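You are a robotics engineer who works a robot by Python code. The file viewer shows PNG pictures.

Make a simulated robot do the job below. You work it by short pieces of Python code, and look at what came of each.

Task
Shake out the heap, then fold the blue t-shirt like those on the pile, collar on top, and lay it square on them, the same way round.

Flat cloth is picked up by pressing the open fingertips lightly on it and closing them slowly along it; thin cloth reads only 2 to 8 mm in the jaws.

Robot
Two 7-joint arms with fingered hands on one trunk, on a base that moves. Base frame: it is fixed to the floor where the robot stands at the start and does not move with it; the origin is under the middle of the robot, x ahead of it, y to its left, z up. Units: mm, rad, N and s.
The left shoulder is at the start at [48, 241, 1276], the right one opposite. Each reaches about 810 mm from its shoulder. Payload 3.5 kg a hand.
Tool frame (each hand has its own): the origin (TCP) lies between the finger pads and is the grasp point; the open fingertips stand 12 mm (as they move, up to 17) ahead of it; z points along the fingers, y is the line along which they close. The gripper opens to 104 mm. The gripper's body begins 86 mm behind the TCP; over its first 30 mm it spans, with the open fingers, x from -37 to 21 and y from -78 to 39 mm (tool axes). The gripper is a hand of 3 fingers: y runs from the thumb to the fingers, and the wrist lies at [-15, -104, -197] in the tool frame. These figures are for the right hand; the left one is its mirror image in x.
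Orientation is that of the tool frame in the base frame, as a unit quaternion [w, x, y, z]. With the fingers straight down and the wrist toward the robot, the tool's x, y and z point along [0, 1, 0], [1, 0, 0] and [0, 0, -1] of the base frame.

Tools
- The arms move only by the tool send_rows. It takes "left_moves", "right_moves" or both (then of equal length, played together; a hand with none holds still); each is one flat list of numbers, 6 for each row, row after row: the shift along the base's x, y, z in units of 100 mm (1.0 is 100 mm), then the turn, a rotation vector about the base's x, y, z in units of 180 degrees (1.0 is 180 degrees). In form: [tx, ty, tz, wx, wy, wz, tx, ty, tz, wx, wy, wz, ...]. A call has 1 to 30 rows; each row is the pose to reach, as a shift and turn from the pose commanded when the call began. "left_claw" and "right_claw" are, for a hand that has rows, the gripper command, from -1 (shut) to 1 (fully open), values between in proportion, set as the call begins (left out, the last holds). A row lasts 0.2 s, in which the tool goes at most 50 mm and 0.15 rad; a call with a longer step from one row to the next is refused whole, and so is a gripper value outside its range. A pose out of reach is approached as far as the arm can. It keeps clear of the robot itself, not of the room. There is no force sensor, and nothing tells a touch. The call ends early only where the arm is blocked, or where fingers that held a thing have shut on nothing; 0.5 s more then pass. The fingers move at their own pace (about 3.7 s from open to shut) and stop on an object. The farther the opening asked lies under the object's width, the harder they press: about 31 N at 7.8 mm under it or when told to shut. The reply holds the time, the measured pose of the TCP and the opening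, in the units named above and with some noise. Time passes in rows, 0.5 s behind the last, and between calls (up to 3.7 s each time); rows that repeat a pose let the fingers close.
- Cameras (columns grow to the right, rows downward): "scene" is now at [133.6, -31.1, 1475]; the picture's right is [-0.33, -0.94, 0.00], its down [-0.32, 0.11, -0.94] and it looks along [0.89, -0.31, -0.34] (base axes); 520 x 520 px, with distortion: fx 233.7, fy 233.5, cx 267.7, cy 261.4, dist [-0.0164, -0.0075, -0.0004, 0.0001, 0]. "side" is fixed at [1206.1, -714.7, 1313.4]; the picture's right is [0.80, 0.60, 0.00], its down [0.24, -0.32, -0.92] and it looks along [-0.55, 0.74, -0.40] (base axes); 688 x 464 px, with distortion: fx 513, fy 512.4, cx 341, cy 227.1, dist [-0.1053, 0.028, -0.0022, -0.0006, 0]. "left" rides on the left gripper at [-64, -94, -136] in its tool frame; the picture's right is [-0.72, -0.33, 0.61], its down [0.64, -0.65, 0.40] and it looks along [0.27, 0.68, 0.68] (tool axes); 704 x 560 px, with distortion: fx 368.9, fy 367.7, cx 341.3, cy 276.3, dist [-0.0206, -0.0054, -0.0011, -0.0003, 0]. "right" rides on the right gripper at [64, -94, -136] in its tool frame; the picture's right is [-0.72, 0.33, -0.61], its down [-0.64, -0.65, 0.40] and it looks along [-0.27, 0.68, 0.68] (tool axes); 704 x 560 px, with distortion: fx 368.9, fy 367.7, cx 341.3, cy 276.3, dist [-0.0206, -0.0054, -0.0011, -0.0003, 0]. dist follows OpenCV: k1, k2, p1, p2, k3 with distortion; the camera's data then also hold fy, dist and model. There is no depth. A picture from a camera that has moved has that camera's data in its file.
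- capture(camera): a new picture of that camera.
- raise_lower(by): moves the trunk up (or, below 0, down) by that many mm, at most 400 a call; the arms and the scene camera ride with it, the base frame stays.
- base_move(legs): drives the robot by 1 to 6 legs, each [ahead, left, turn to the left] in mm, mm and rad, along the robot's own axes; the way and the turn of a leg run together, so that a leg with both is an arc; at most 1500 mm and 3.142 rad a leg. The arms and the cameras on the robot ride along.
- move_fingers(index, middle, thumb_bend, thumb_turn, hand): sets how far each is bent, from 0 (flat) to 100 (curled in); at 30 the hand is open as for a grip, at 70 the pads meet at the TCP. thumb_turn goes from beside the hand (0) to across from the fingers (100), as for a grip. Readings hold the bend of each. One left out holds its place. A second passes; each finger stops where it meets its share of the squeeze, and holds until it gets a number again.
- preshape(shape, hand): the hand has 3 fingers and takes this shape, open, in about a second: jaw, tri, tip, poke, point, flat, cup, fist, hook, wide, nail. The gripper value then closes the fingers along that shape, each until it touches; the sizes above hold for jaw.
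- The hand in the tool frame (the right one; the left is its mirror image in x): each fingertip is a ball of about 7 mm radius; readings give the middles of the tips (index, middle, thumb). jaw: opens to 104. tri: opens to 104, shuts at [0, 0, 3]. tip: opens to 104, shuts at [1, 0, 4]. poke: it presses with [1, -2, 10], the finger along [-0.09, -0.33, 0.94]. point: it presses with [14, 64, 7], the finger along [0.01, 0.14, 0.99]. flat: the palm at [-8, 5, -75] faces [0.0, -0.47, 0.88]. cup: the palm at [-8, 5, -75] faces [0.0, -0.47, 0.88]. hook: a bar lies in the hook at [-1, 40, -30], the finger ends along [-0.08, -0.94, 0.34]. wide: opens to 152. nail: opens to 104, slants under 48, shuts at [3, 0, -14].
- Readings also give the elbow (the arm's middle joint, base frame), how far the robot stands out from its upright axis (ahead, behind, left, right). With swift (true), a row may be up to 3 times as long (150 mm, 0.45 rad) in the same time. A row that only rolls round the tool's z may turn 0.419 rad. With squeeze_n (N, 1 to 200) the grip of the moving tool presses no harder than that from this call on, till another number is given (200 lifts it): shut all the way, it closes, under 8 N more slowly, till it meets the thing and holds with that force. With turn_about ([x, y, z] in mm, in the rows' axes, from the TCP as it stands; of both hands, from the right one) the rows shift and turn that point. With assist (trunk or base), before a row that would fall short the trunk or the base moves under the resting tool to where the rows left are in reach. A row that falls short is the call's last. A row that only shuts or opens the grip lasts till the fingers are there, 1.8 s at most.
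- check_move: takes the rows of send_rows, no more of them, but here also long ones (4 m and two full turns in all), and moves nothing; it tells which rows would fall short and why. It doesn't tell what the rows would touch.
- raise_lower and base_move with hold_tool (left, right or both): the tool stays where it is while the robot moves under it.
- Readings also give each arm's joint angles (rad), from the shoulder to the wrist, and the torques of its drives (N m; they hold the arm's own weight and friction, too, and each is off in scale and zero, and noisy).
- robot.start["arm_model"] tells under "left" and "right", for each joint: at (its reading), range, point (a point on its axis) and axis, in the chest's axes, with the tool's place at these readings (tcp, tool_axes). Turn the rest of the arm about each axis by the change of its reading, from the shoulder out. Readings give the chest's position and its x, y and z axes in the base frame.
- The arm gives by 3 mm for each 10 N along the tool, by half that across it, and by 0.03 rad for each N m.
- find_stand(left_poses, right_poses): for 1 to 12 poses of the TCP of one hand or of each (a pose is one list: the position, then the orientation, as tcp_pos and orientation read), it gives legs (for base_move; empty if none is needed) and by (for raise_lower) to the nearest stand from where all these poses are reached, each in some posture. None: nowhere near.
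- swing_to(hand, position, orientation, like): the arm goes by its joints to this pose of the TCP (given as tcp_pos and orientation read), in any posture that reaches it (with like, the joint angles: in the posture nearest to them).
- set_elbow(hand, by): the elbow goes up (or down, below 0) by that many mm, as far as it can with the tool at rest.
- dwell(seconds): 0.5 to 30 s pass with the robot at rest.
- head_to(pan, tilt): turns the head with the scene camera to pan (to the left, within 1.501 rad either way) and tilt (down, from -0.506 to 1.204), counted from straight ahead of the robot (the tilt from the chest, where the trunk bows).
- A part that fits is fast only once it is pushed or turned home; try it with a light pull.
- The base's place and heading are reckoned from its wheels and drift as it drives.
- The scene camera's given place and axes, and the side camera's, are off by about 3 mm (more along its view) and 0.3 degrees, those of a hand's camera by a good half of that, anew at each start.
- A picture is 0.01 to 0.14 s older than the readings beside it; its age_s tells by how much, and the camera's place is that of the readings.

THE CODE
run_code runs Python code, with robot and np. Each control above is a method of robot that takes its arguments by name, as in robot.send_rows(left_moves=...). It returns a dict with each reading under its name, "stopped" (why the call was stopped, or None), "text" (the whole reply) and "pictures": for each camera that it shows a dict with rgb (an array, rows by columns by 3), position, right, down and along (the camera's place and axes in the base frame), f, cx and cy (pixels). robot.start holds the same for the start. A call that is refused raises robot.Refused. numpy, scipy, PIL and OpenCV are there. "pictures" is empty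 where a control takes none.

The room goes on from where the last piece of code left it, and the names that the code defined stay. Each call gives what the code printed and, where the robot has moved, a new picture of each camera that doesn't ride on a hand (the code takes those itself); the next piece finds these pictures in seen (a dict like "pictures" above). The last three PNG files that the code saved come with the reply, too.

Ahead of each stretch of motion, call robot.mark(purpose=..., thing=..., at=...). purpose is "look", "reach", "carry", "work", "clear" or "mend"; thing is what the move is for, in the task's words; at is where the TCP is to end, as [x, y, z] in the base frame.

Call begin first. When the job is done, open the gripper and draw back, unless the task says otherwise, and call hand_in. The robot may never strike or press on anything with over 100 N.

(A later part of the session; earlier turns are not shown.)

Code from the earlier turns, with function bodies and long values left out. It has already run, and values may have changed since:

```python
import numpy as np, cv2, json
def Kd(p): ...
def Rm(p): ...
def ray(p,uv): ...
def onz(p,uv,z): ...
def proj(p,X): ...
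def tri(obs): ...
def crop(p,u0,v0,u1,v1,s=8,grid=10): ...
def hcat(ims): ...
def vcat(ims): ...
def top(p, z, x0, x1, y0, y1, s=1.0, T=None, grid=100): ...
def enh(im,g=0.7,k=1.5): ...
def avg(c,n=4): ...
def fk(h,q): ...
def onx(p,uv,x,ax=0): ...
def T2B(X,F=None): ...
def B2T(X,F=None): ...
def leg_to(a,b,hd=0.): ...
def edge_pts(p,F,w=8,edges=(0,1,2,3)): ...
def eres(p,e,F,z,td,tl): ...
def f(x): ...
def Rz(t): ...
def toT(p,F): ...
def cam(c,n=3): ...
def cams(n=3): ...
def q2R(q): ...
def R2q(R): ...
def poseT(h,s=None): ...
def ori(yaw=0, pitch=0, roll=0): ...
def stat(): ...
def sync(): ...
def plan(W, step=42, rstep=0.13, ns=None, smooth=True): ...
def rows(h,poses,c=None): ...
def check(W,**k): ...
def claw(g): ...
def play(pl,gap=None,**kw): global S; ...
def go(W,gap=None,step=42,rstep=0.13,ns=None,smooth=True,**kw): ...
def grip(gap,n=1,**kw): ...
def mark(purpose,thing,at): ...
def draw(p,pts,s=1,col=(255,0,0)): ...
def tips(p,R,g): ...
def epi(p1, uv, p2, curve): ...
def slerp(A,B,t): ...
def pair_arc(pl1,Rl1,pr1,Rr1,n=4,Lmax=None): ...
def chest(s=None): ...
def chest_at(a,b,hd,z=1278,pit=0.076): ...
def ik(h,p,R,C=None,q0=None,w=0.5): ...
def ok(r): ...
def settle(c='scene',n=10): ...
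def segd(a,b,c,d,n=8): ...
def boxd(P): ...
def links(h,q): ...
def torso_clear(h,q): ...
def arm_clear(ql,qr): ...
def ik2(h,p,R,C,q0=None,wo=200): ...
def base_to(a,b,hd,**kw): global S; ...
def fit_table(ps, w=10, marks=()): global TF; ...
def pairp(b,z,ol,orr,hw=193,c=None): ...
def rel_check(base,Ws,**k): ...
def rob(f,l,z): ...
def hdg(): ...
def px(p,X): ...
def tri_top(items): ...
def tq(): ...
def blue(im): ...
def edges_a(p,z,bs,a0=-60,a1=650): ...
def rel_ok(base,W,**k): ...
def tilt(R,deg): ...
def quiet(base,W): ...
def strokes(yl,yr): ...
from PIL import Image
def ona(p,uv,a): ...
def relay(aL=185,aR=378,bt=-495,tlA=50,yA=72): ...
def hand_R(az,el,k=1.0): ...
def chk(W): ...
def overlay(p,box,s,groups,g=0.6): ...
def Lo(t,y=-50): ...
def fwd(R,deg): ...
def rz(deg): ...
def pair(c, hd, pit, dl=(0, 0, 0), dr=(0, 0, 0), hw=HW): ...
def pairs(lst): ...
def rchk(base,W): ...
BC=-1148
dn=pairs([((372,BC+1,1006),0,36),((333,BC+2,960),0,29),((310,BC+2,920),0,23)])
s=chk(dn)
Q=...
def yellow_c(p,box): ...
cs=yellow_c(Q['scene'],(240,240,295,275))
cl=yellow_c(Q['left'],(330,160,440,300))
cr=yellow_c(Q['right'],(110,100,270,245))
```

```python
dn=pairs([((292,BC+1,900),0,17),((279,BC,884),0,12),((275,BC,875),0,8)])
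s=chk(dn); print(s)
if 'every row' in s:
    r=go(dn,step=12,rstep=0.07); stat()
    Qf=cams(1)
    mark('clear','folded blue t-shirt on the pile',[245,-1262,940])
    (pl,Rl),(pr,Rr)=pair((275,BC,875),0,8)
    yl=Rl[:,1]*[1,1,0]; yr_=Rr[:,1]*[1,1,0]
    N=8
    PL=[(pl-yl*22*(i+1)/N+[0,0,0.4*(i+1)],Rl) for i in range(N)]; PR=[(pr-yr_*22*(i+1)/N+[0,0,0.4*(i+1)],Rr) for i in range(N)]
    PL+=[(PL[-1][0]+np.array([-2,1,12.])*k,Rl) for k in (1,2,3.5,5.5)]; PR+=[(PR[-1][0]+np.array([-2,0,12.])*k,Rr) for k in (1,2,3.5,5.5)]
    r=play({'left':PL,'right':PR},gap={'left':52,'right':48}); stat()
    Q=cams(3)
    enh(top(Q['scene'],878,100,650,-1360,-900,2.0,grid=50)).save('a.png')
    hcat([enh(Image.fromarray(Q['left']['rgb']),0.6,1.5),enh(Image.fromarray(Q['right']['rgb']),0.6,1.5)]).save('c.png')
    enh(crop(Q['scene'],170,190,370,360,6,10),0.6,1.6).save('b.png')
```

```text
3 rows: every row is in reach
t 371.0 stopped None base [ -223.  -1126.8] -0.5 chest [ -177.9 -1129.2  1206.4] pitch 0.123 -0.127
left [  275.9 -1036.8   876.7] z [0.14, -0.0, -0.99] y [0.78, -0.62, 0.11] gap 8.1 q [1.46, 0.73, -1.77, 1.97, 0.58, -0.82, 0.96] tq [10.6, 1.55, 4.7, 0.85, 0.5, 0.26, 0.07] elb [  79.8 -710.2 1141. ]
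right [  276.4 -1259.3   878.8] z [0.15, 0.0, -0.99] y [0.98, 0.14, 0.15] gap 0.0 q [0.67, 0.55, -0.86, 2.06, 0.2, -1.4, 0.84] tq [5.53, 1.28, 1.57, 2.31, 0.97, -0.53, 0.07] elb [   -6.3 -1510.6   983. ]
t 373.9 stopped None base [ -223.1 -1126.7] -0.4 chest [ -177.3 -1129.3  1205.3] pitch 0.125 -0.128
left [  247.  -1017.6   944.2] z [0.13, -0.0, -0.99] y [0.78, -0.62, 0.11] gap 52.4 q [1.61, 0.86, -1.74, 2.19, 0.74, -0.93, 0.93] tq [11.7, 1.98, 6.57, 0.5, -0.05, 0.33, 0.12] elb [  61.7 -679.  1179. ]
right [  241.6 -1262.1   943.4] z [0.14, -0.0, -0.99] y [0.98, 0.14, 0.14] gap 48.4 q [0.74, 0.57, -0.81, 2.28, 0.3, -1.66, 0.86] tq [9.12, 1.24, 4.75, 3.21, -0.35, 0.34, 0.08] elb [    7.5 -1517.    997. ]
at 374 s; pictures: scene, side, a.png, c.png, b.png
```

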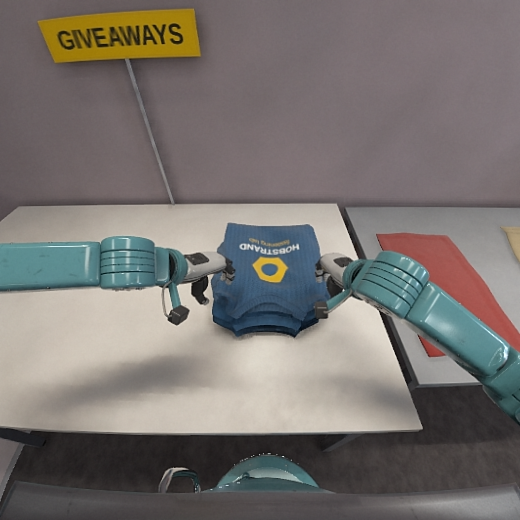

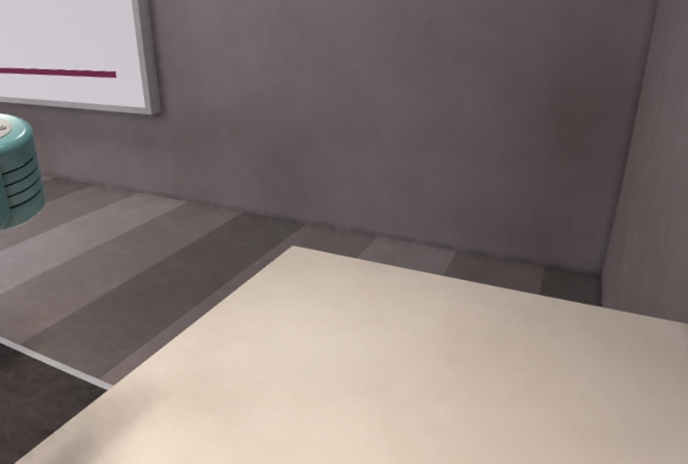

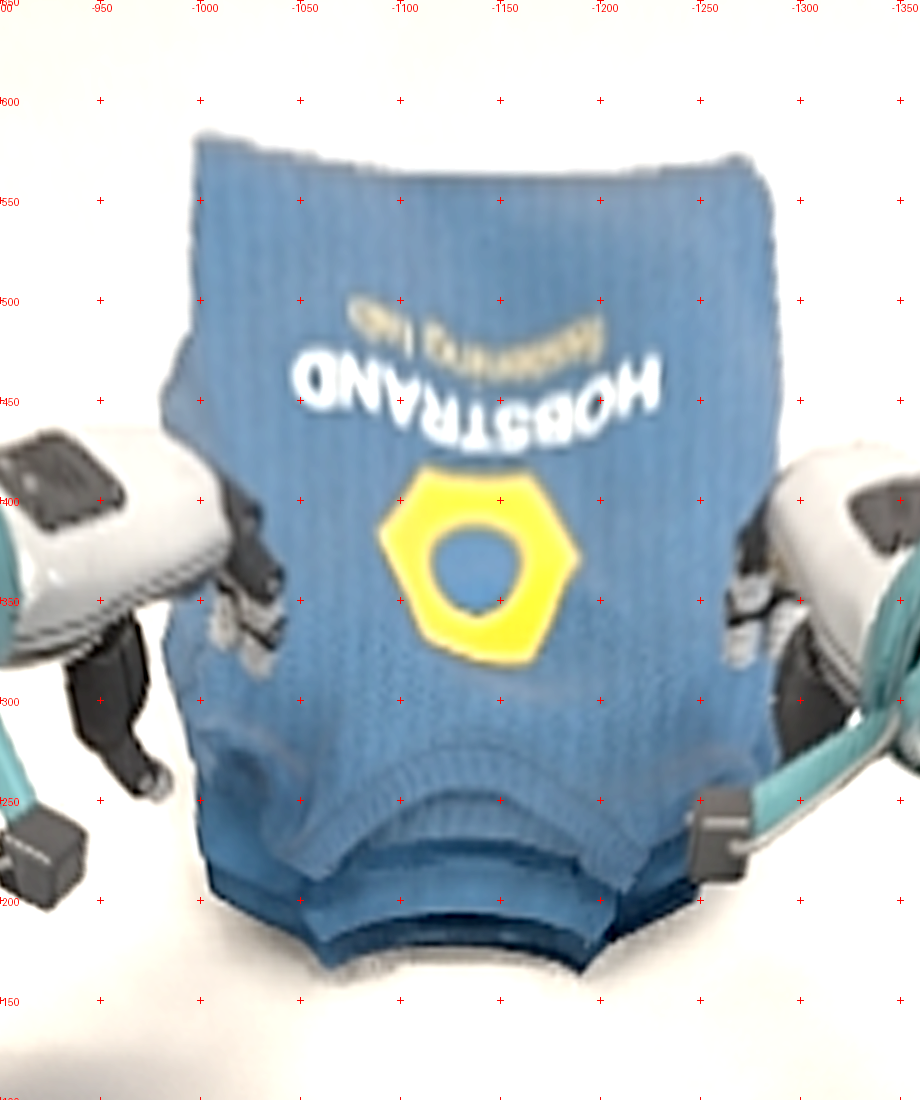

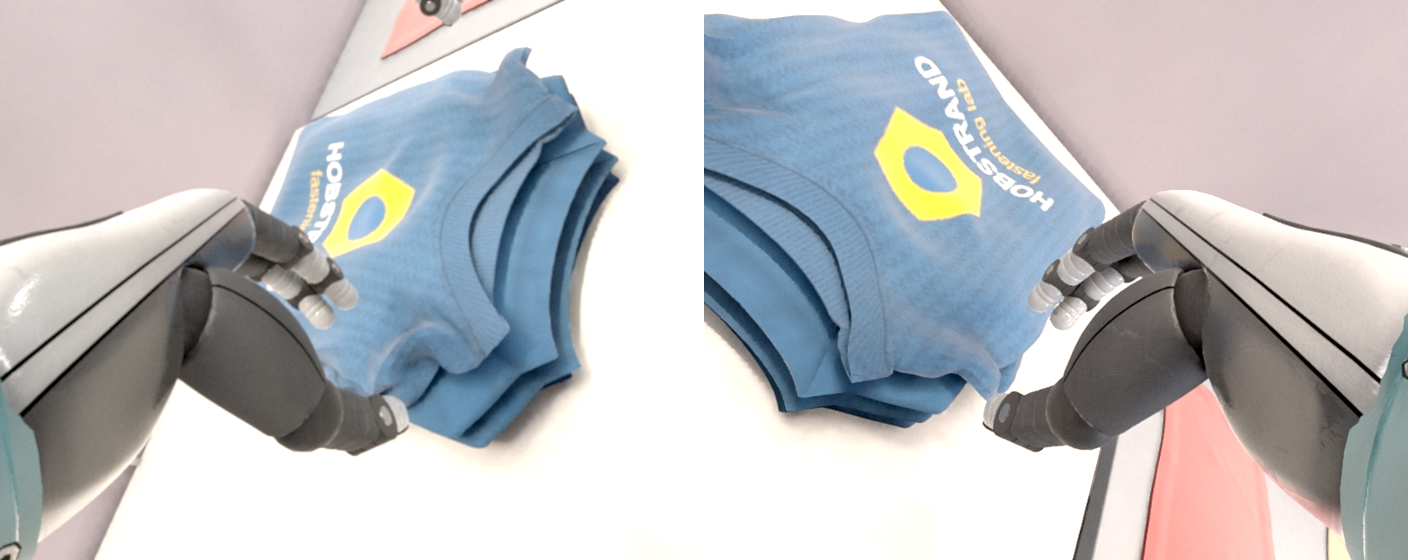

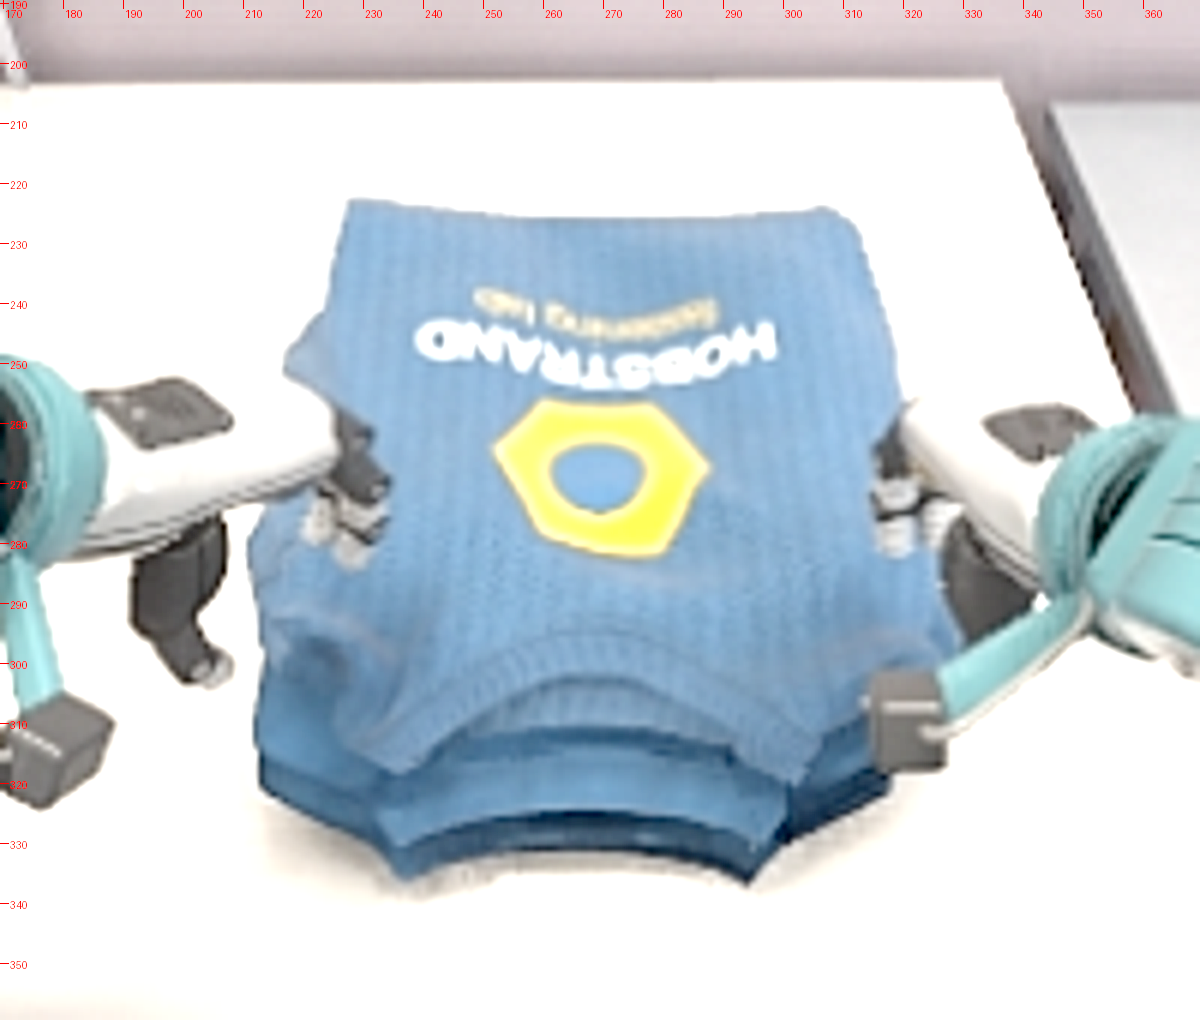

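```python
Qg=Q
W={'left':[(np.array([255,-930,965.]),ori(-55,10,0)),(np.array([275,-865,965.]),ori(-62,15,0))],
   'right':[(np.array([252,-1335,965.]),ori(35,10,0)),(np.array([275,-1400,965.]),ori(62,15,0))]}
s=chk(W); print(s)
for h,cp,sg in (('left',[-64,-94,-136],1),('right',[64,-94,-136],-1)):
    P,R=W[h][-1]; C=P+R@np.array(cp,float)
    rt=R@np.array([-0.72,-0.33*sg,0.61*sg]); dn_=R@np.array([0.64*sg,-0.65,0.40]); al=R@np.array([0.27*sg,0.68,0.68])
    be=-990 if h=='left' else -1275
    print(h,np.round(C),[tuple(np.round([341+369*(d@rt)/(d@al),276+368*(d@dn_)/(d@al)])) for d in [np.array([a,be,860.])-C for a in (230,350,450,550)]])
```

```text
8 rows: every row is in reach
left [ 159. -784. 1072.] [(np.float64(522.0), np.float64(253.0)), (np.float64(392.0), np.float64(298.0)), (np.float64(320.0), np.float64(323.0)), (np.float64(267.0), np.float64(342.0))]
right [  159. -1481.  1072.] [(np.float64(160.0), np.float64(253.0)), (np.float64(290.0), np.float64(298.0)), (np.float64(362.0), np.float64(323.0)), (np.float64(415.0), np.float64(342.0))]
at 374 s; pictures: scene, side
```

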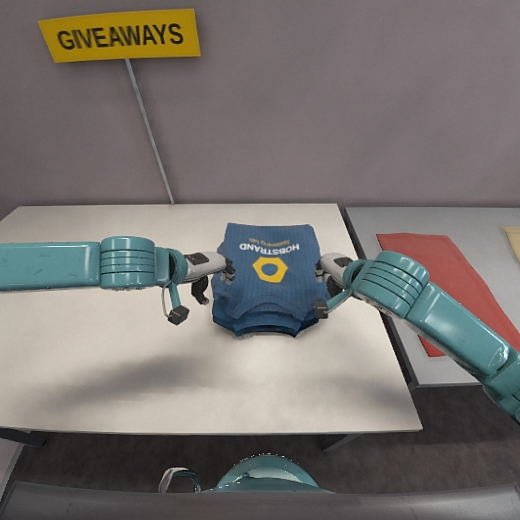

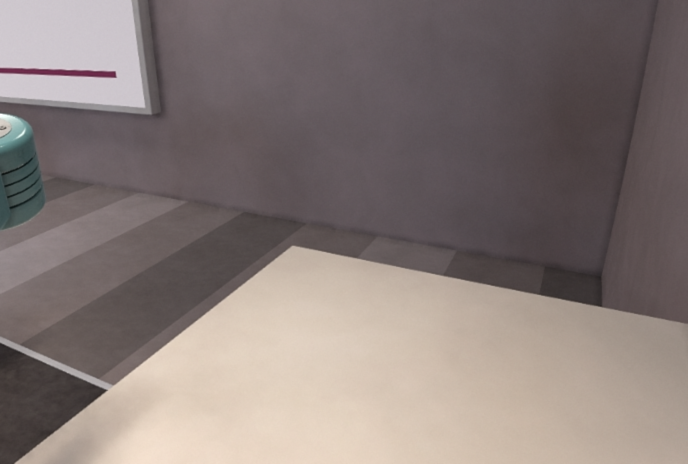

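```python
def view(h,P,R):
    cp,sg=([-64,-94,-136],1) if h=='left' else ([64,-94,-136],-1)
    C=P+R@np.array(cp,float)
    rt=R@np.array([-0.72,-0.33*sg,0.61*sg]); dn_=R@np.array([0.64*sg,-0.65,0.40]); al=R@np.array([0.27*sg,0.68,0.68])
    be=-990 if h=='left' else -1275
    print(h,np.round(C),[(int(341+369*(d@rt)/(d@al)),int(276+368*(d@dn_)/(d@al))) for d in [np.array([a,be,860.])-C for a in (230,350,450,550)]])
for yw,pt,a0,z0 in [(35,10,300,975),(30,15,300,965),(25,15,320,965),(40,20,320,960)]:
    view('left',np.array([a0,-860,z0*1.]),ori(-yw,pt,0)); view('right',np.array([a0,-1405,z0*1.]),ori(yw,pt,0))
```

```text
left [ 168. -846. 1093.] [(661, 256), (475, 248), (391, 244), (336, 241)]
right [  168. -1419.  1093.] [(20, 256), (206, 248), (290, 244), (345, 241)]
left [ 159. -852. 1072.] [(698, 267), (496, 250), (411, 242), (358, 238)]
right [  159. -1413.  1072.] [(-16, 267), (185, 250), (270, 242), (323, 238)]
left [ 179. -865. 1072.] [(786, 291), (535, 251), (439, 235), (382, 226)]
right [  179. -1400.  1072.] [(-104, 291), (146, 251), (242, 235), (299, 226)]
left [ 176. -822. 1056.] [(713, 248), (498, 265), (408, 273), (351, 277)]
right [  176. -1443.  1056.] [(-31, 248), (183, 265), (273, 273), (330, 277)]
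at 374 s; pictures: none, as the robot has not moved
```

```python
W={'left':[(np.array([262,-945,965.]),ori(-34,11,0)),(np.array([285,-860,968.]),ori(-30,15,0))],
   'right':[(np.array([258,-1330,965.]),ori(19,11,0)),(np.array([285,-1405,968.]),ori(30,15,0))]}
s=chk(W); print(s)
if 'every row' in s:
    mark('clear','folded blue t-shirt on the pile',[285,-1405,968])
    r=go(W,step=35); stat()
    Q=cams(4)
    enh(top(Q['scene'],870,100,650,-1360,-900,2.0,grid=50)).save('a.png')
    hcat([enh(crop(Q['left'],320,40,704,380,2,20),0.6,1.5),enh(crop(Q['right'],0,40,384,380,2,20),0.6,1.5)]).save('c.png')
    enh(crop(Q['scene'],170,190,370,360,6,10),0.6,1.6).save('b.png')
```

```text
5 rows: every row is in reach
t 375.7 stopped None base [ -223.1 -1126.7] -0.4 chest [ -177.6 -1129.1  1205.6] pitch 0.124 -0.128
left [ 285.2 -859.1  968.8] z [0.23, -0.13, -0.96] y [0.83, -0.48, 0.26] gap 52.4 q [1.67, 1.33, -1.79, 2.07, 1.04, -0.49, 0.5] tq [8.14, 1.33, 7.01, 0.31, 0.1, 0.64, 0.15] elb [ -55.6 -603.  1194. ]
right [  285.1 -1405.    968.4] z [0.23, 0.13, -0.96] y [0.84, 0.48, 0.26] gap 48.4 q [0.58, 1.13, -0.47, 2.05, 1.09, -0.86, 0.16] tq [7.34, 7.22, 6.11, 2.03, -0.02, 0.58, 0.16] elb [  -76.2 -1636.6  1087. ]
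at 376 s; pictures: scene, side, a.png, c.png, b.png
```

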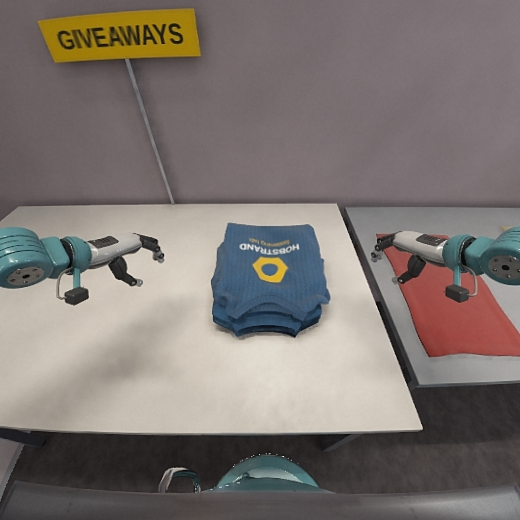

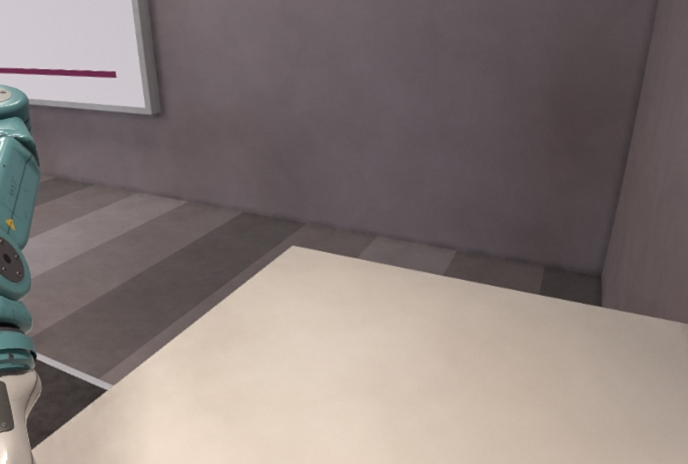

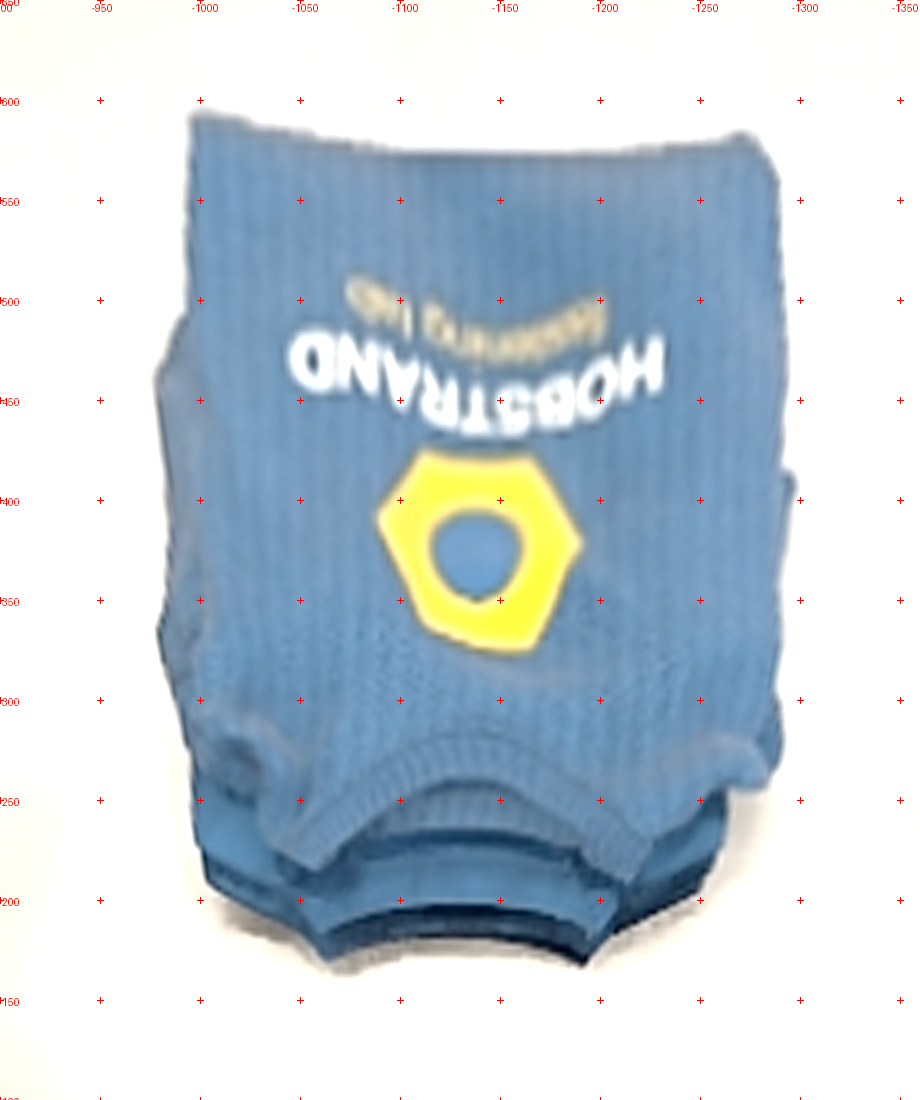

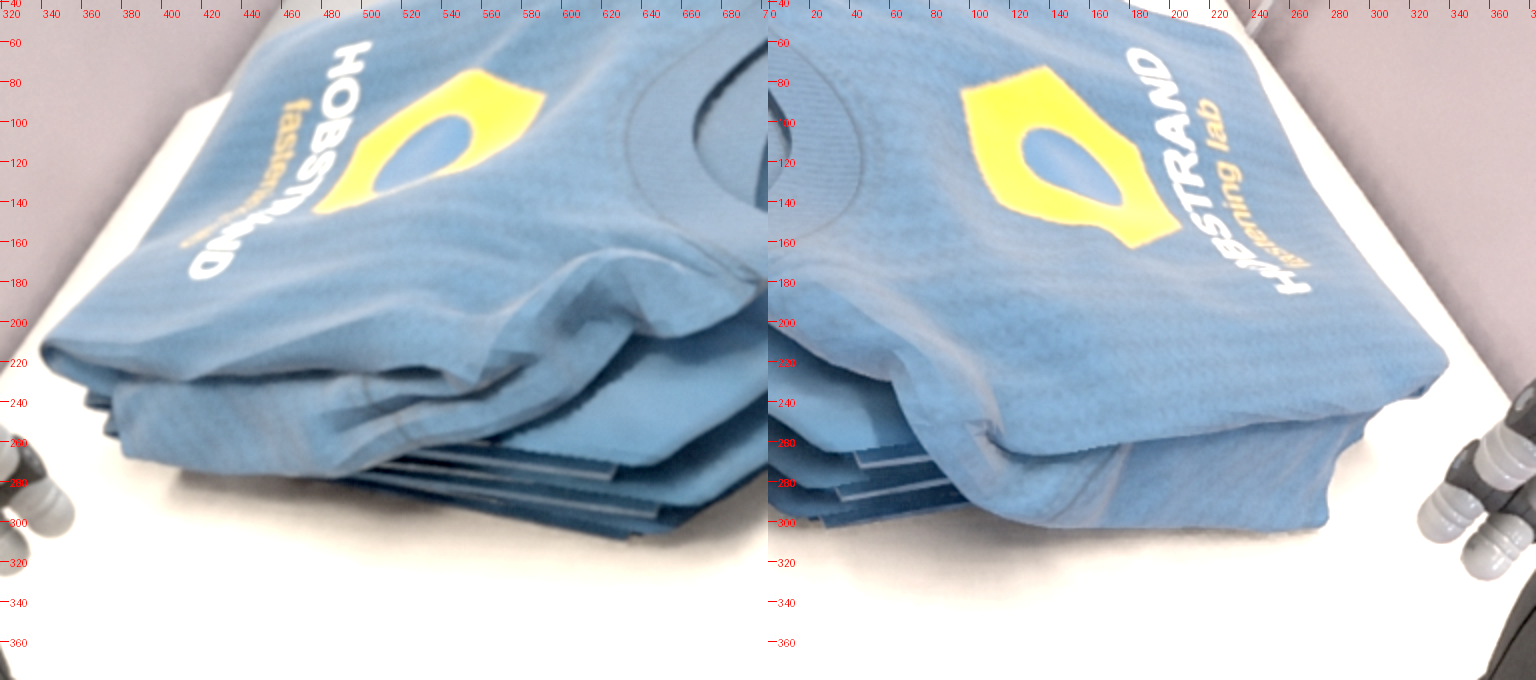

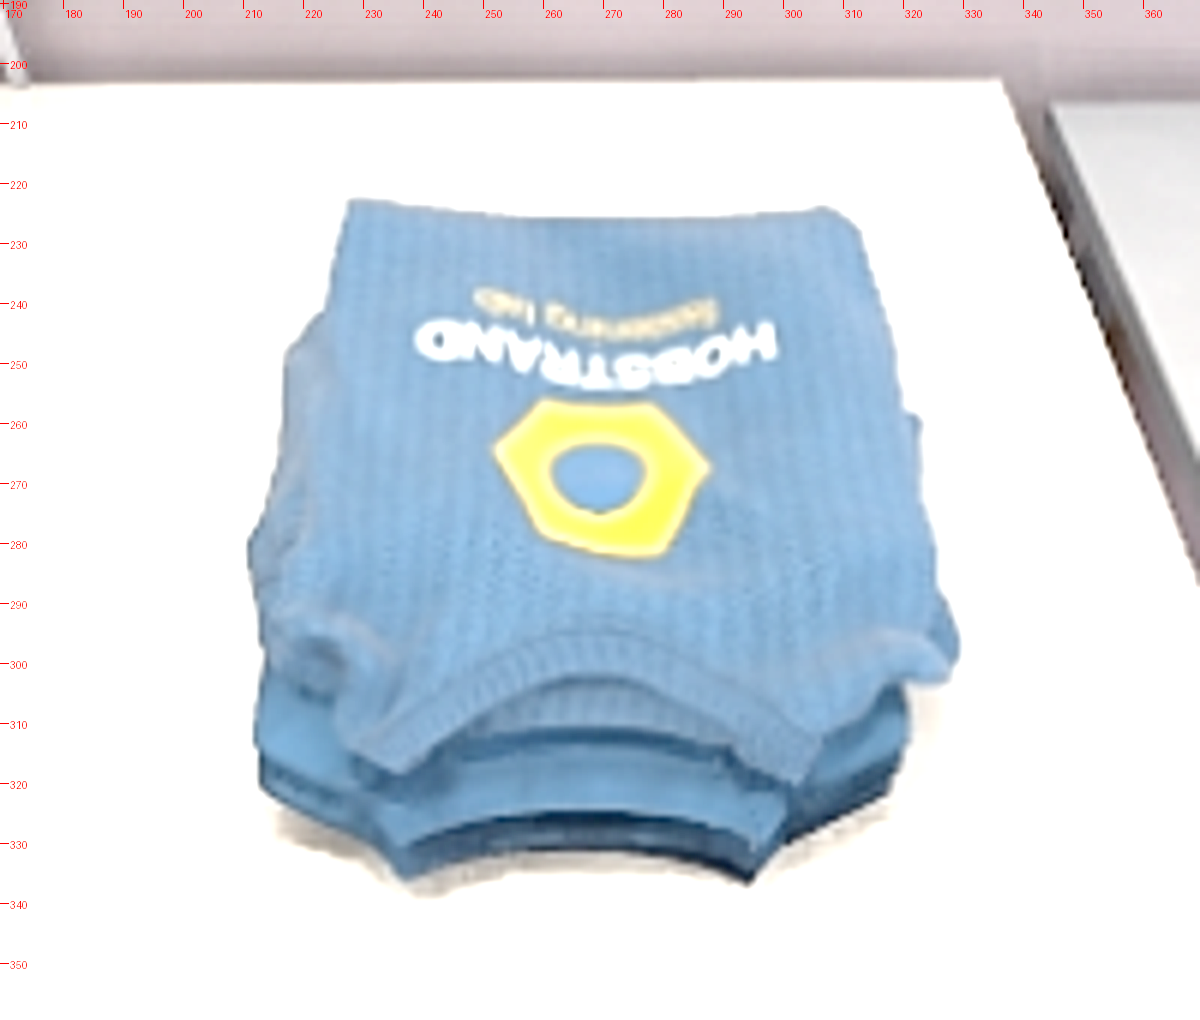

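```python
Qh=Q
print('R tip',tri([(Q['scene'],(322.5,258.5)),(Q['right'],(278,302))]))
print('R root',tri([(Q['scene'],(329,298)),(Q['right'],(125,300))]))
print('R corner',tri([(Q['scene'],(326,302.5)),(Q['right'],(90,275))]))
print('L tip',tri([(Q['scene'],(217.5,249)),(Q['left'],(381,266))]))
print('L cap',tri([(Q['scene'],(211,281)),(Q['left'],(492,277))]))
print('fold L',tri([(Q['scene'],(227.7,223)),(Q['left'],(341,212))]))
print('fold R',tri([(Q['scene'],(309,224.5)),(Q['right'],(339,220))]))
hcat([enh(crop(Q['right'],30,190,360,340,5,20),0.6,1.5)]).save('a.png')
hcat([enh(crop(Q['left'],330,150,704,320,5,20),0.6,1.5)]).save('b.png')
```

```text
R tip (array([  478.2, -1318.7,   801.8]), [2.0692630850933256, 2.069263085093228])
R root (array([  288.5, -1297.5,   842.7]), [1.8909750268655217, 1.8909750268656107])
R corner (array([  265.8, -1282.7,   856.8]), [0.9451307033600966, 0.9451307033601258])
L tip (array([ 491.2, -969.1,  843.1]), [3.3635402148858007, 3.363540214885615])
L cap (array([ 342.4, -974.3,  850.6]), [2.676039983449856, 2.676039983449867])
fold L (array([  549. , -1004.1,   901.7]), [0.9054615624363379, 0.9054615624364529])
fold R (array([  547.7, -1271. ,   893.7]), [0.29706130791090113, 0.29706130791074636])
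at 376 s; pictures: a.png, b.png
```

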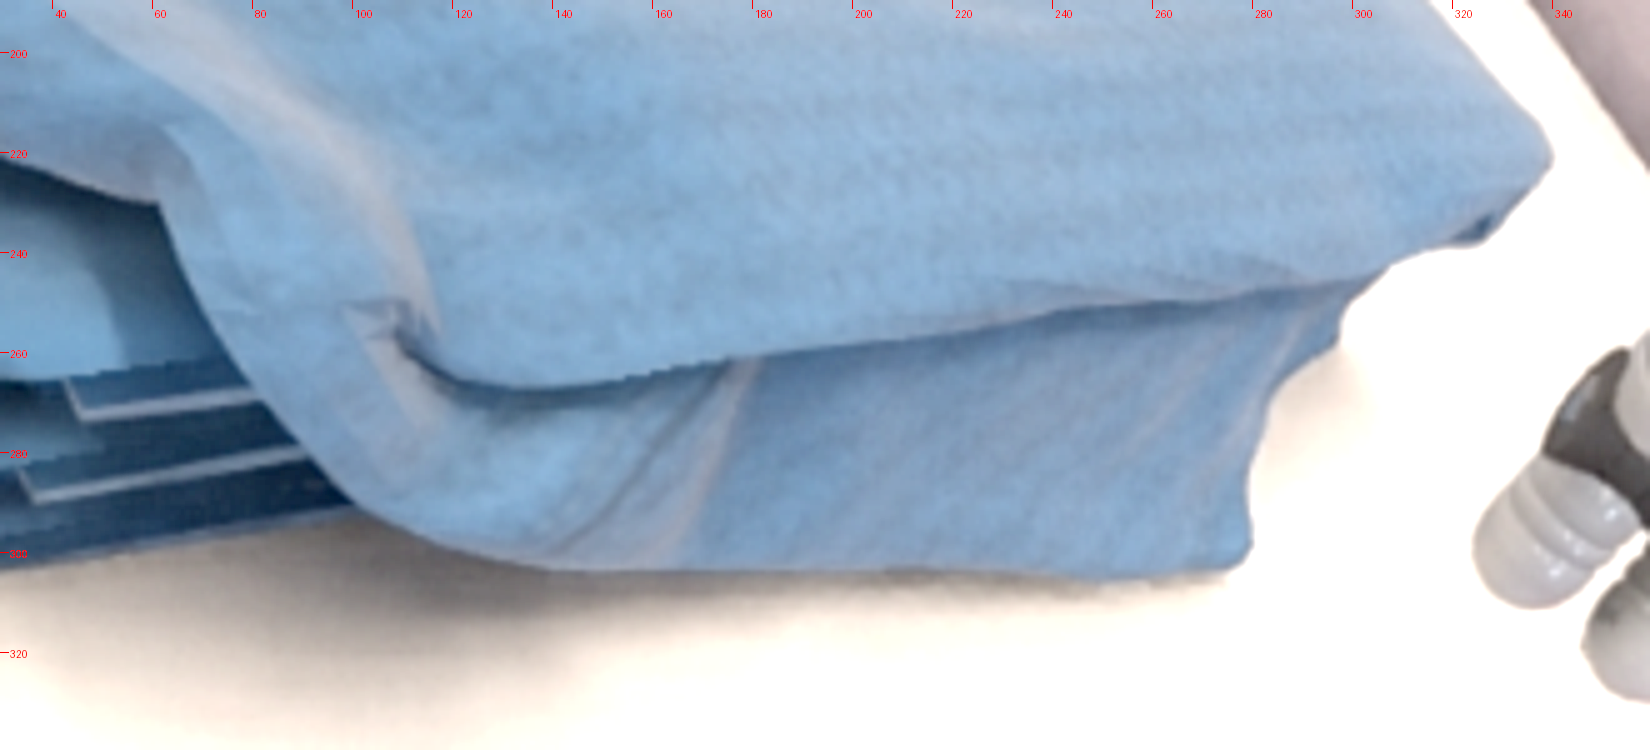

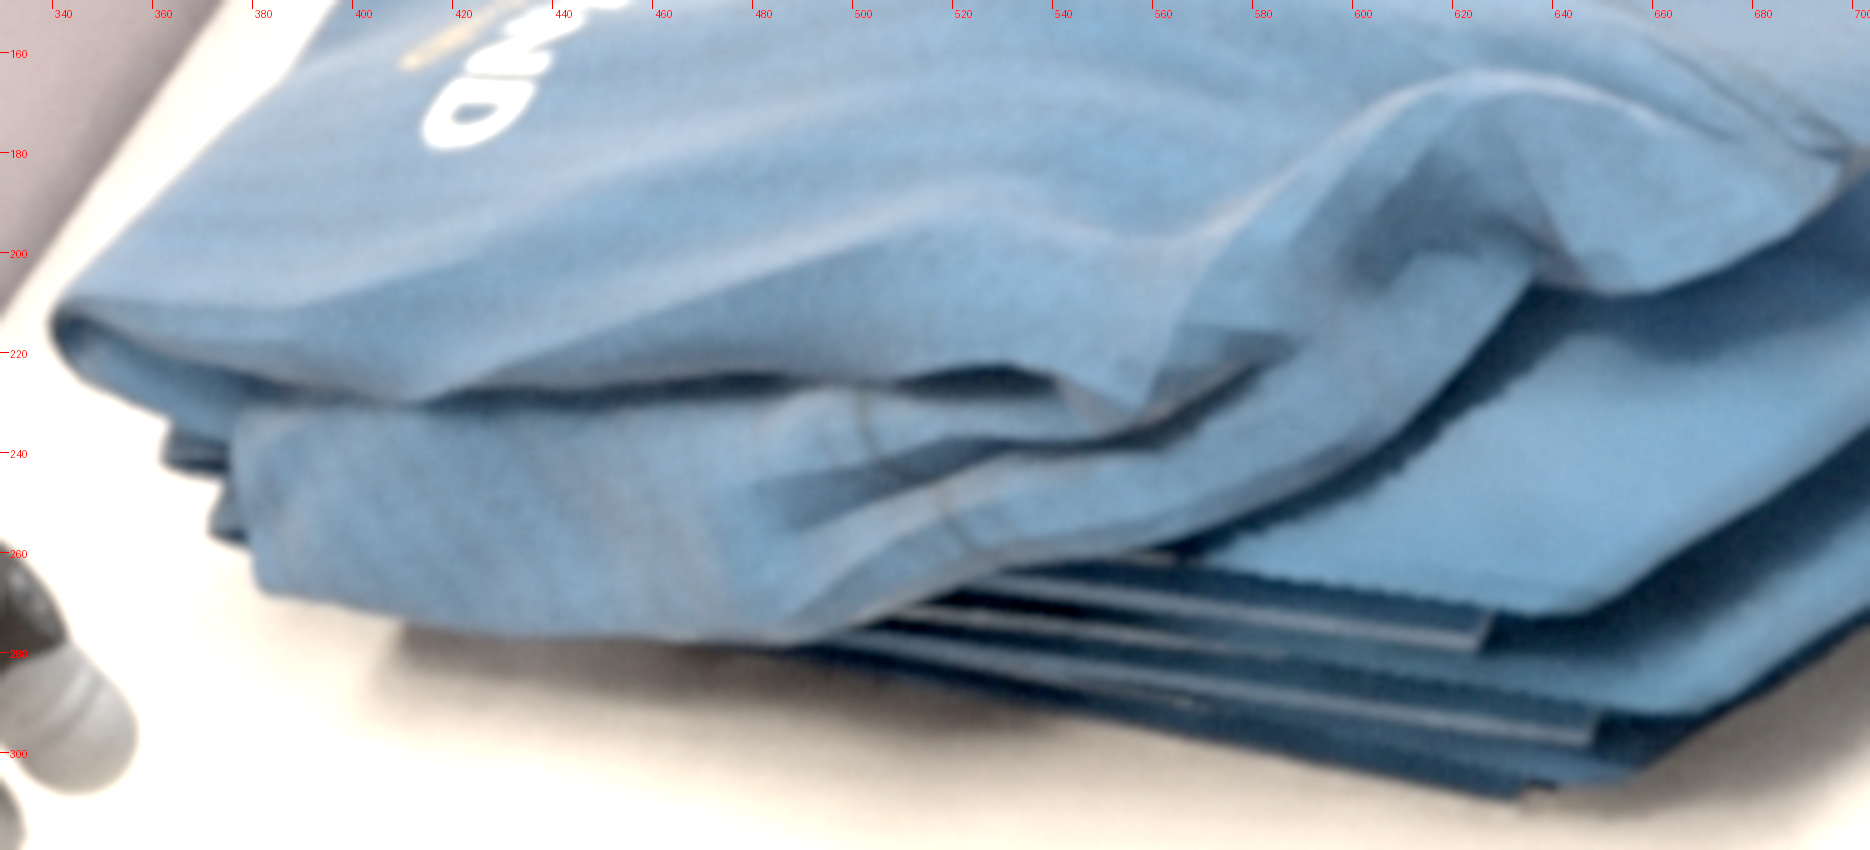

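```python
hcat([enh(crop(Qg['left'],330,260,560,450,4,20),0.55,1.6),enh(crop(Qg['right'],100,260,340,450,4,20),0.55,1.6)]).save('a.png')
enh(crop(Q['scene'],205,280,340,340,13,5),0.55,1.8).save('b.png')
hcat([enh(crop(Qg['left'],440,30,630,200,5,20),0.55,1.6)]).save('c.png')
```

```text
at 376 s; pictures: a.png, b.png, c.png
```

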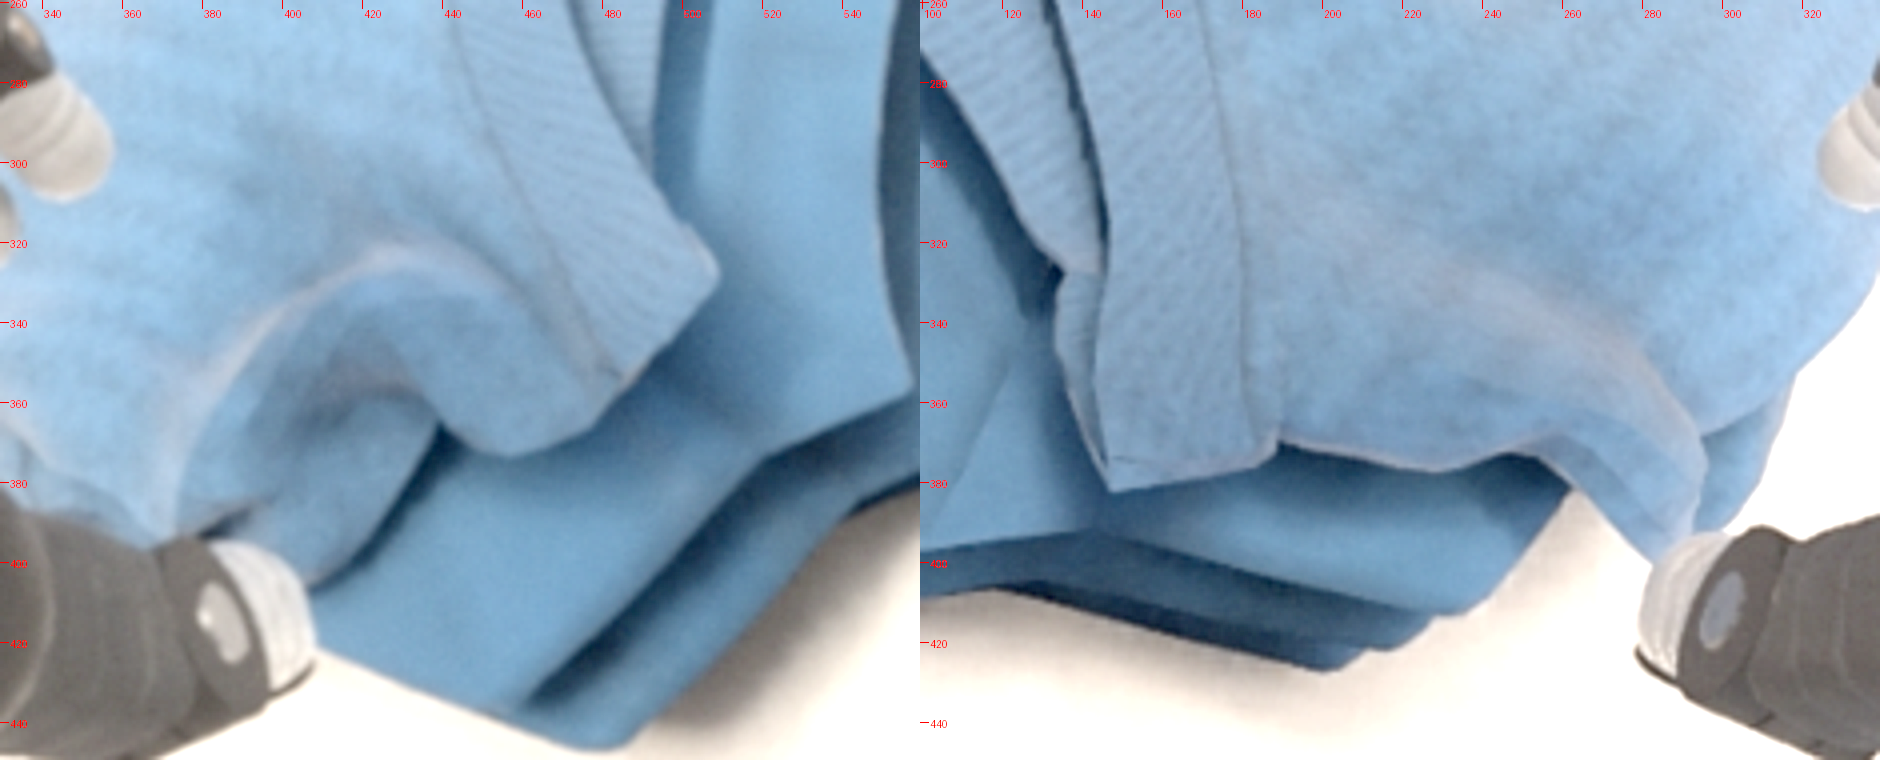

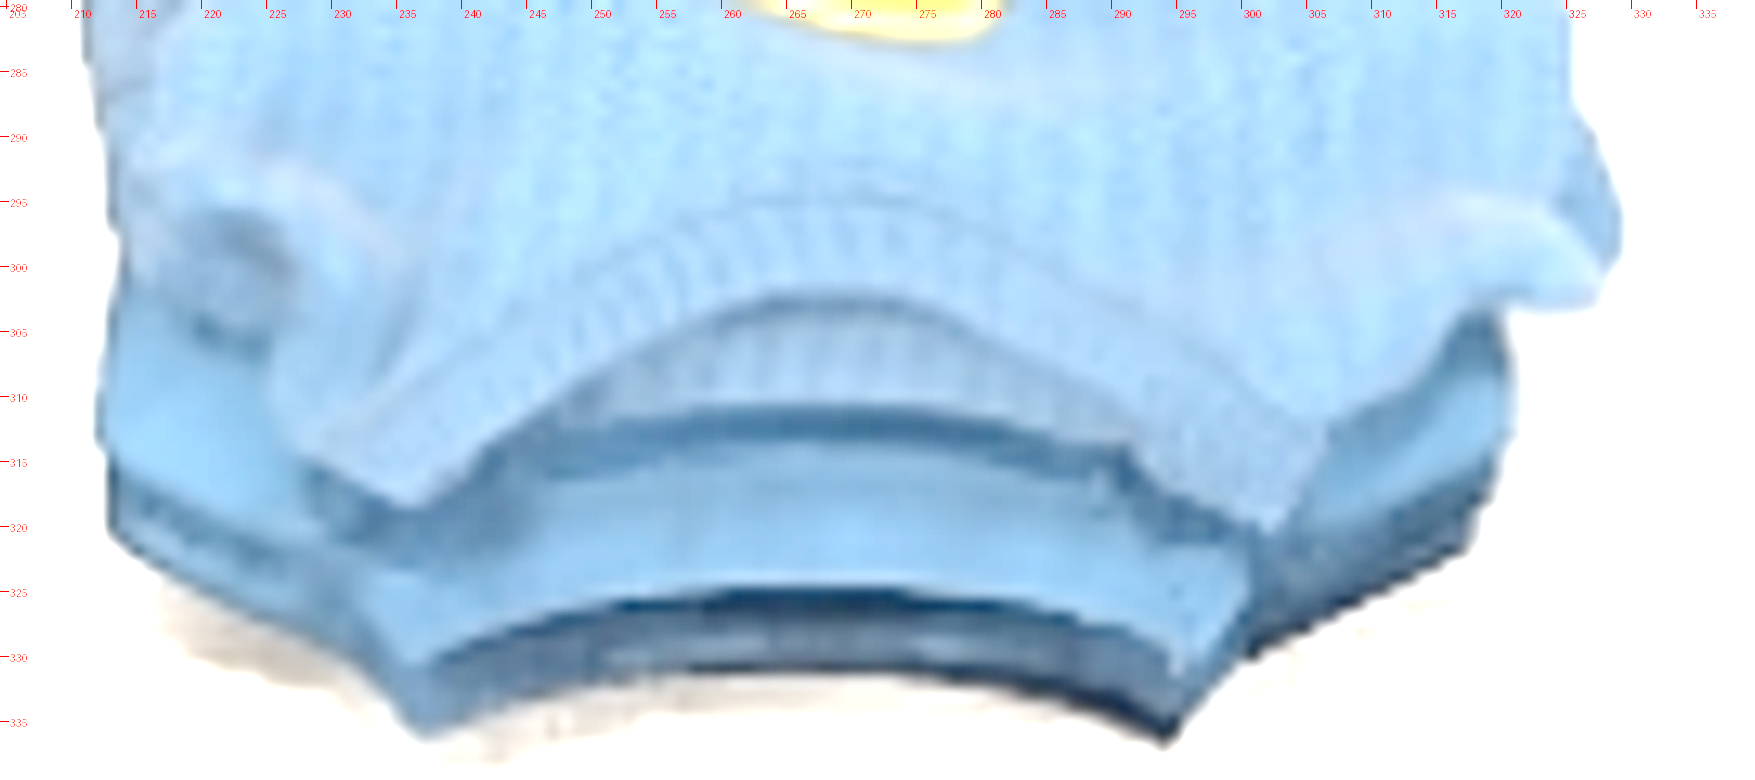

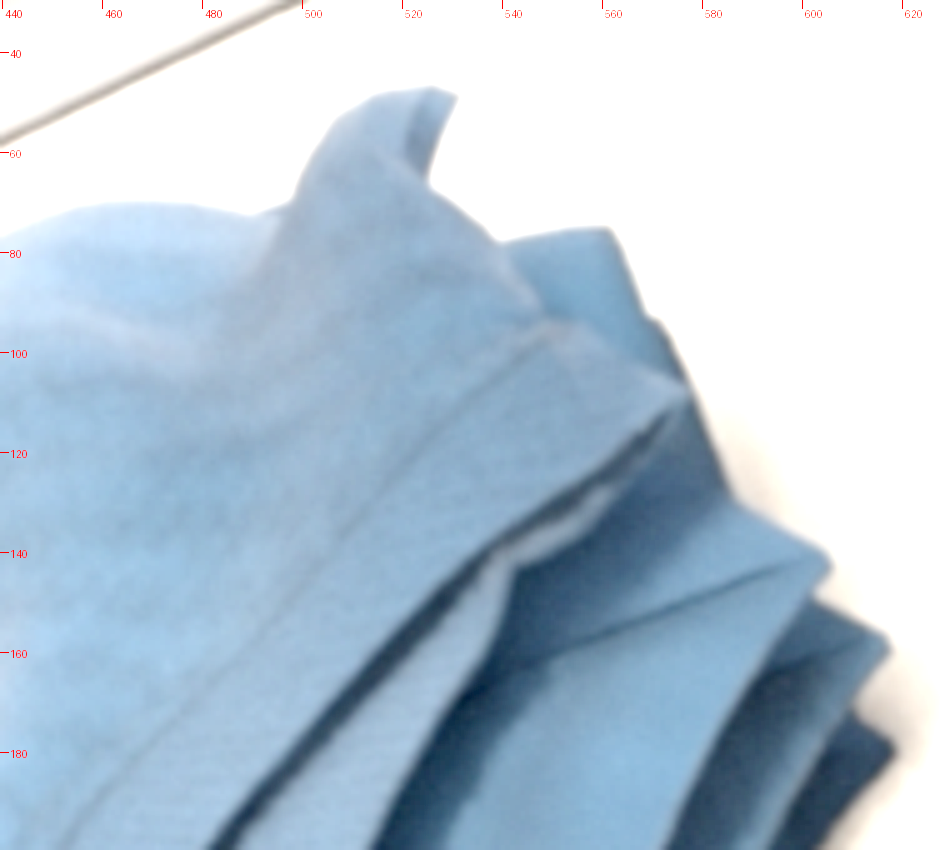

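```python
sc=Q['scene']
def T3(n,l): X,e=tri(l); print(n,np.round(X,0),np.round(e,1)); return X
T3('L tip',[(sc,(236.5,318.5)),(Qg['left'],(509,328))])
T3('L rib',[(sc,(228,314.5)),(Qg['left'],(483,358)),(Q['left'],(698,186))])
T3('L edge',[(sc,(225.3,309)),(Qg['left'],(458,373)),(Q['left'],(655,208))])
T3('L notch',[(sc,(226,303)),(Qg['left'],(439,365)),(Q['left'],(636,203))])
T3('L pleat top',[(sc,(228,293)),(Qg['left'],(430,320)),(Q['left'],(632,165))])
T3('L seam out',[(sc,(219,304)),(Qg['left'],(415,402)),(Q['left'],(603,237))])
T3('R tip',[(sc,(302,320.5)),(Qg['right'],(147,382)),(Qg['left'],(577,108))])
T3('R rib',[(sc,(306.5,313)),(Qg['right'],(188,370)),(Qg['left'],(548,93))])
T3('R edge',[(sc,(312.5,309.5)),(Qg['right'],(228,377)),(Qg['left'],(536,75))])
T3('R notch',[(sc,(317,303.5)),(Qg['right'],(252,372)),(Qg['left'],(525,66)),(Q['right'],(61,230))])
T3('R pleat top',[(sc,(318,295.5)),(Qg['right'],(265,335)),(Qg['left'],(505,58))])
T3('pile L tip',[(sc,(236.5,330.5)),(Qg['left'],(557,357))])
T3('pile R tip',[(sc,(295.5,331)),(Qg['right'],(94,398)),(Qg['left'],(605,143))])
```

```text
L tip [  213. -1059.   874.] [1. 1.]
L rib [  223. -1039.   874.] [0.9 1.4 0.6]
L edge [  242. -1029.   867.] [1.1 1.5 0.4]
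L notch [  253. -1029.   872.] [3.5 1.9 1.7]
L pleat top [  254. -1042.   898.] [12.4  9.9  6.6]
L seam out [  264. -1007.   863.] [3.7 3.3 1.5]
R tip [  213. -1216.   863.] [1.9 2.  2.3]
R rib [  229. -1227.   872.] [1.8 2.4 3.9]
R edge [  239. -1244.   875.] [4.3 2.8 4.7]
R notch [  253. -1257.   874.] [2.4 1.8 3.8 2.4]
R pleat top [  258. -1249.   898.] [5.6 5.1 1. ]
pile L tip [  201. -1057.   838.] [0.4 0.4]
pile R tip [  200. -1203.   839.] [3.6 2.6 3.5]
at 376 s; pictures: none, as the robot has not moved
```

```python
ML=ori(-42,35,0); MR=ori(38,35,0)
print(np.round(ML,2))
GL=np.array([247,-1049,880.]); GR=np.array([256,-1232,881.])
dL=np.array([np.cos(np.radians(-42)),np.sin(np.radians(-42)),0]); dR=np.array([np.cos(np.radians(38)),np.sin(np.radians(38)),0])
preL=GL-48*dL+[0,0,8]; preR=GR-48*dR+[0,0,8]
W={'left':[(np.array([225,-945,935.]),ori(-37,26,0)),(preL,ML)],'right':[(np.array([228,-1330,935.]),ori(35,26,0)),(preR,MR)]}
def sym(a,bc,z,hw,yw,pit,dzl=0,dzr=0): return (np.array([a,bc+hw,z+dzl],float),ori(-yw,pit,0)),(np.array([a,bc-hw,z+dzr],float),ori(yw,pit,0))
def syms(l): P=[sym(*x) for x in l]; return {'left':[p[0] for p in P],'right':[p[1] for p in P]}
UP=syms([(272,-1138,975,92,34,38),(338,-1135,1082,90,28,44),(444,-1132,1152,85,24,50),(530,-1130,1178,60,22,55)])
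s=chk({'left':W['left']+[(GL,ML)]+UP['left'],'right':W['right']+[(GR,MR)]+UP['right']}); print(s)
if 'every row' in s:
    mark('mend','sleeves of the blue t-shirt: take the shoulders to lay the sleeves inside',GR)
    r=go(W,gap={'left':42,'right':42},step=32); stat()
    Q=cams(3)
    hcat([overlay(Q['left'],(260,160,580,440),3,[(tips(GL,ML,42),'lime')],0.5),overlay(Q['right'],(120,160,440,440),3,[(tips(GR,MR,42),'lime')],0.5)]).save('a.png')
    hcat([enh(Image.fromarray(Q['left']['rgb']),0.5,1.5),enh(Image.fromarray(Q['right']['rgb']),0.5,1.5)]).save('c.png')
```

```text
[[ 0.7  0.6  0.4]
 [ 0.7 -0.6 -0.4]
 [ 0.   0.6 -0.8]]
21 rows: every row is in reach
t 377.5 stopped None base [ -223.1 -1126.7] -0.4 chest [ -177.8 -1129.2  1205.9] pitch 0.124 -0.127
left [  211.  -1017.1   887.7] z [0.42, -0.38, -0.82] y [0.61, -0.55, 0.57] gap 40.7 q [0.84, 1.09, -1.44, 2.2, -0.52, -0.44, 1.52] tq [7.09, 5.48, 5.38, 2.57, -0.01, 0.2, 0.13] elb [ -44.1 -635.7 1081. ]
right [  217.9 -1261.7   889.2] z [0.46, 0.35, -0.82] y [0.64, 0.5, 0.58] gap 42.0 q [0.1, 0.81, -0.51, 2.2, 0.41, -0.43, 0.26] tq [4.72, 5.49, 3.84, 4.6, 0.11, 0.82, 0.16] elb [ -142.2 -1578.3   984. ]
at 378 s; pictures: scene, side, a.png, c.png
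```

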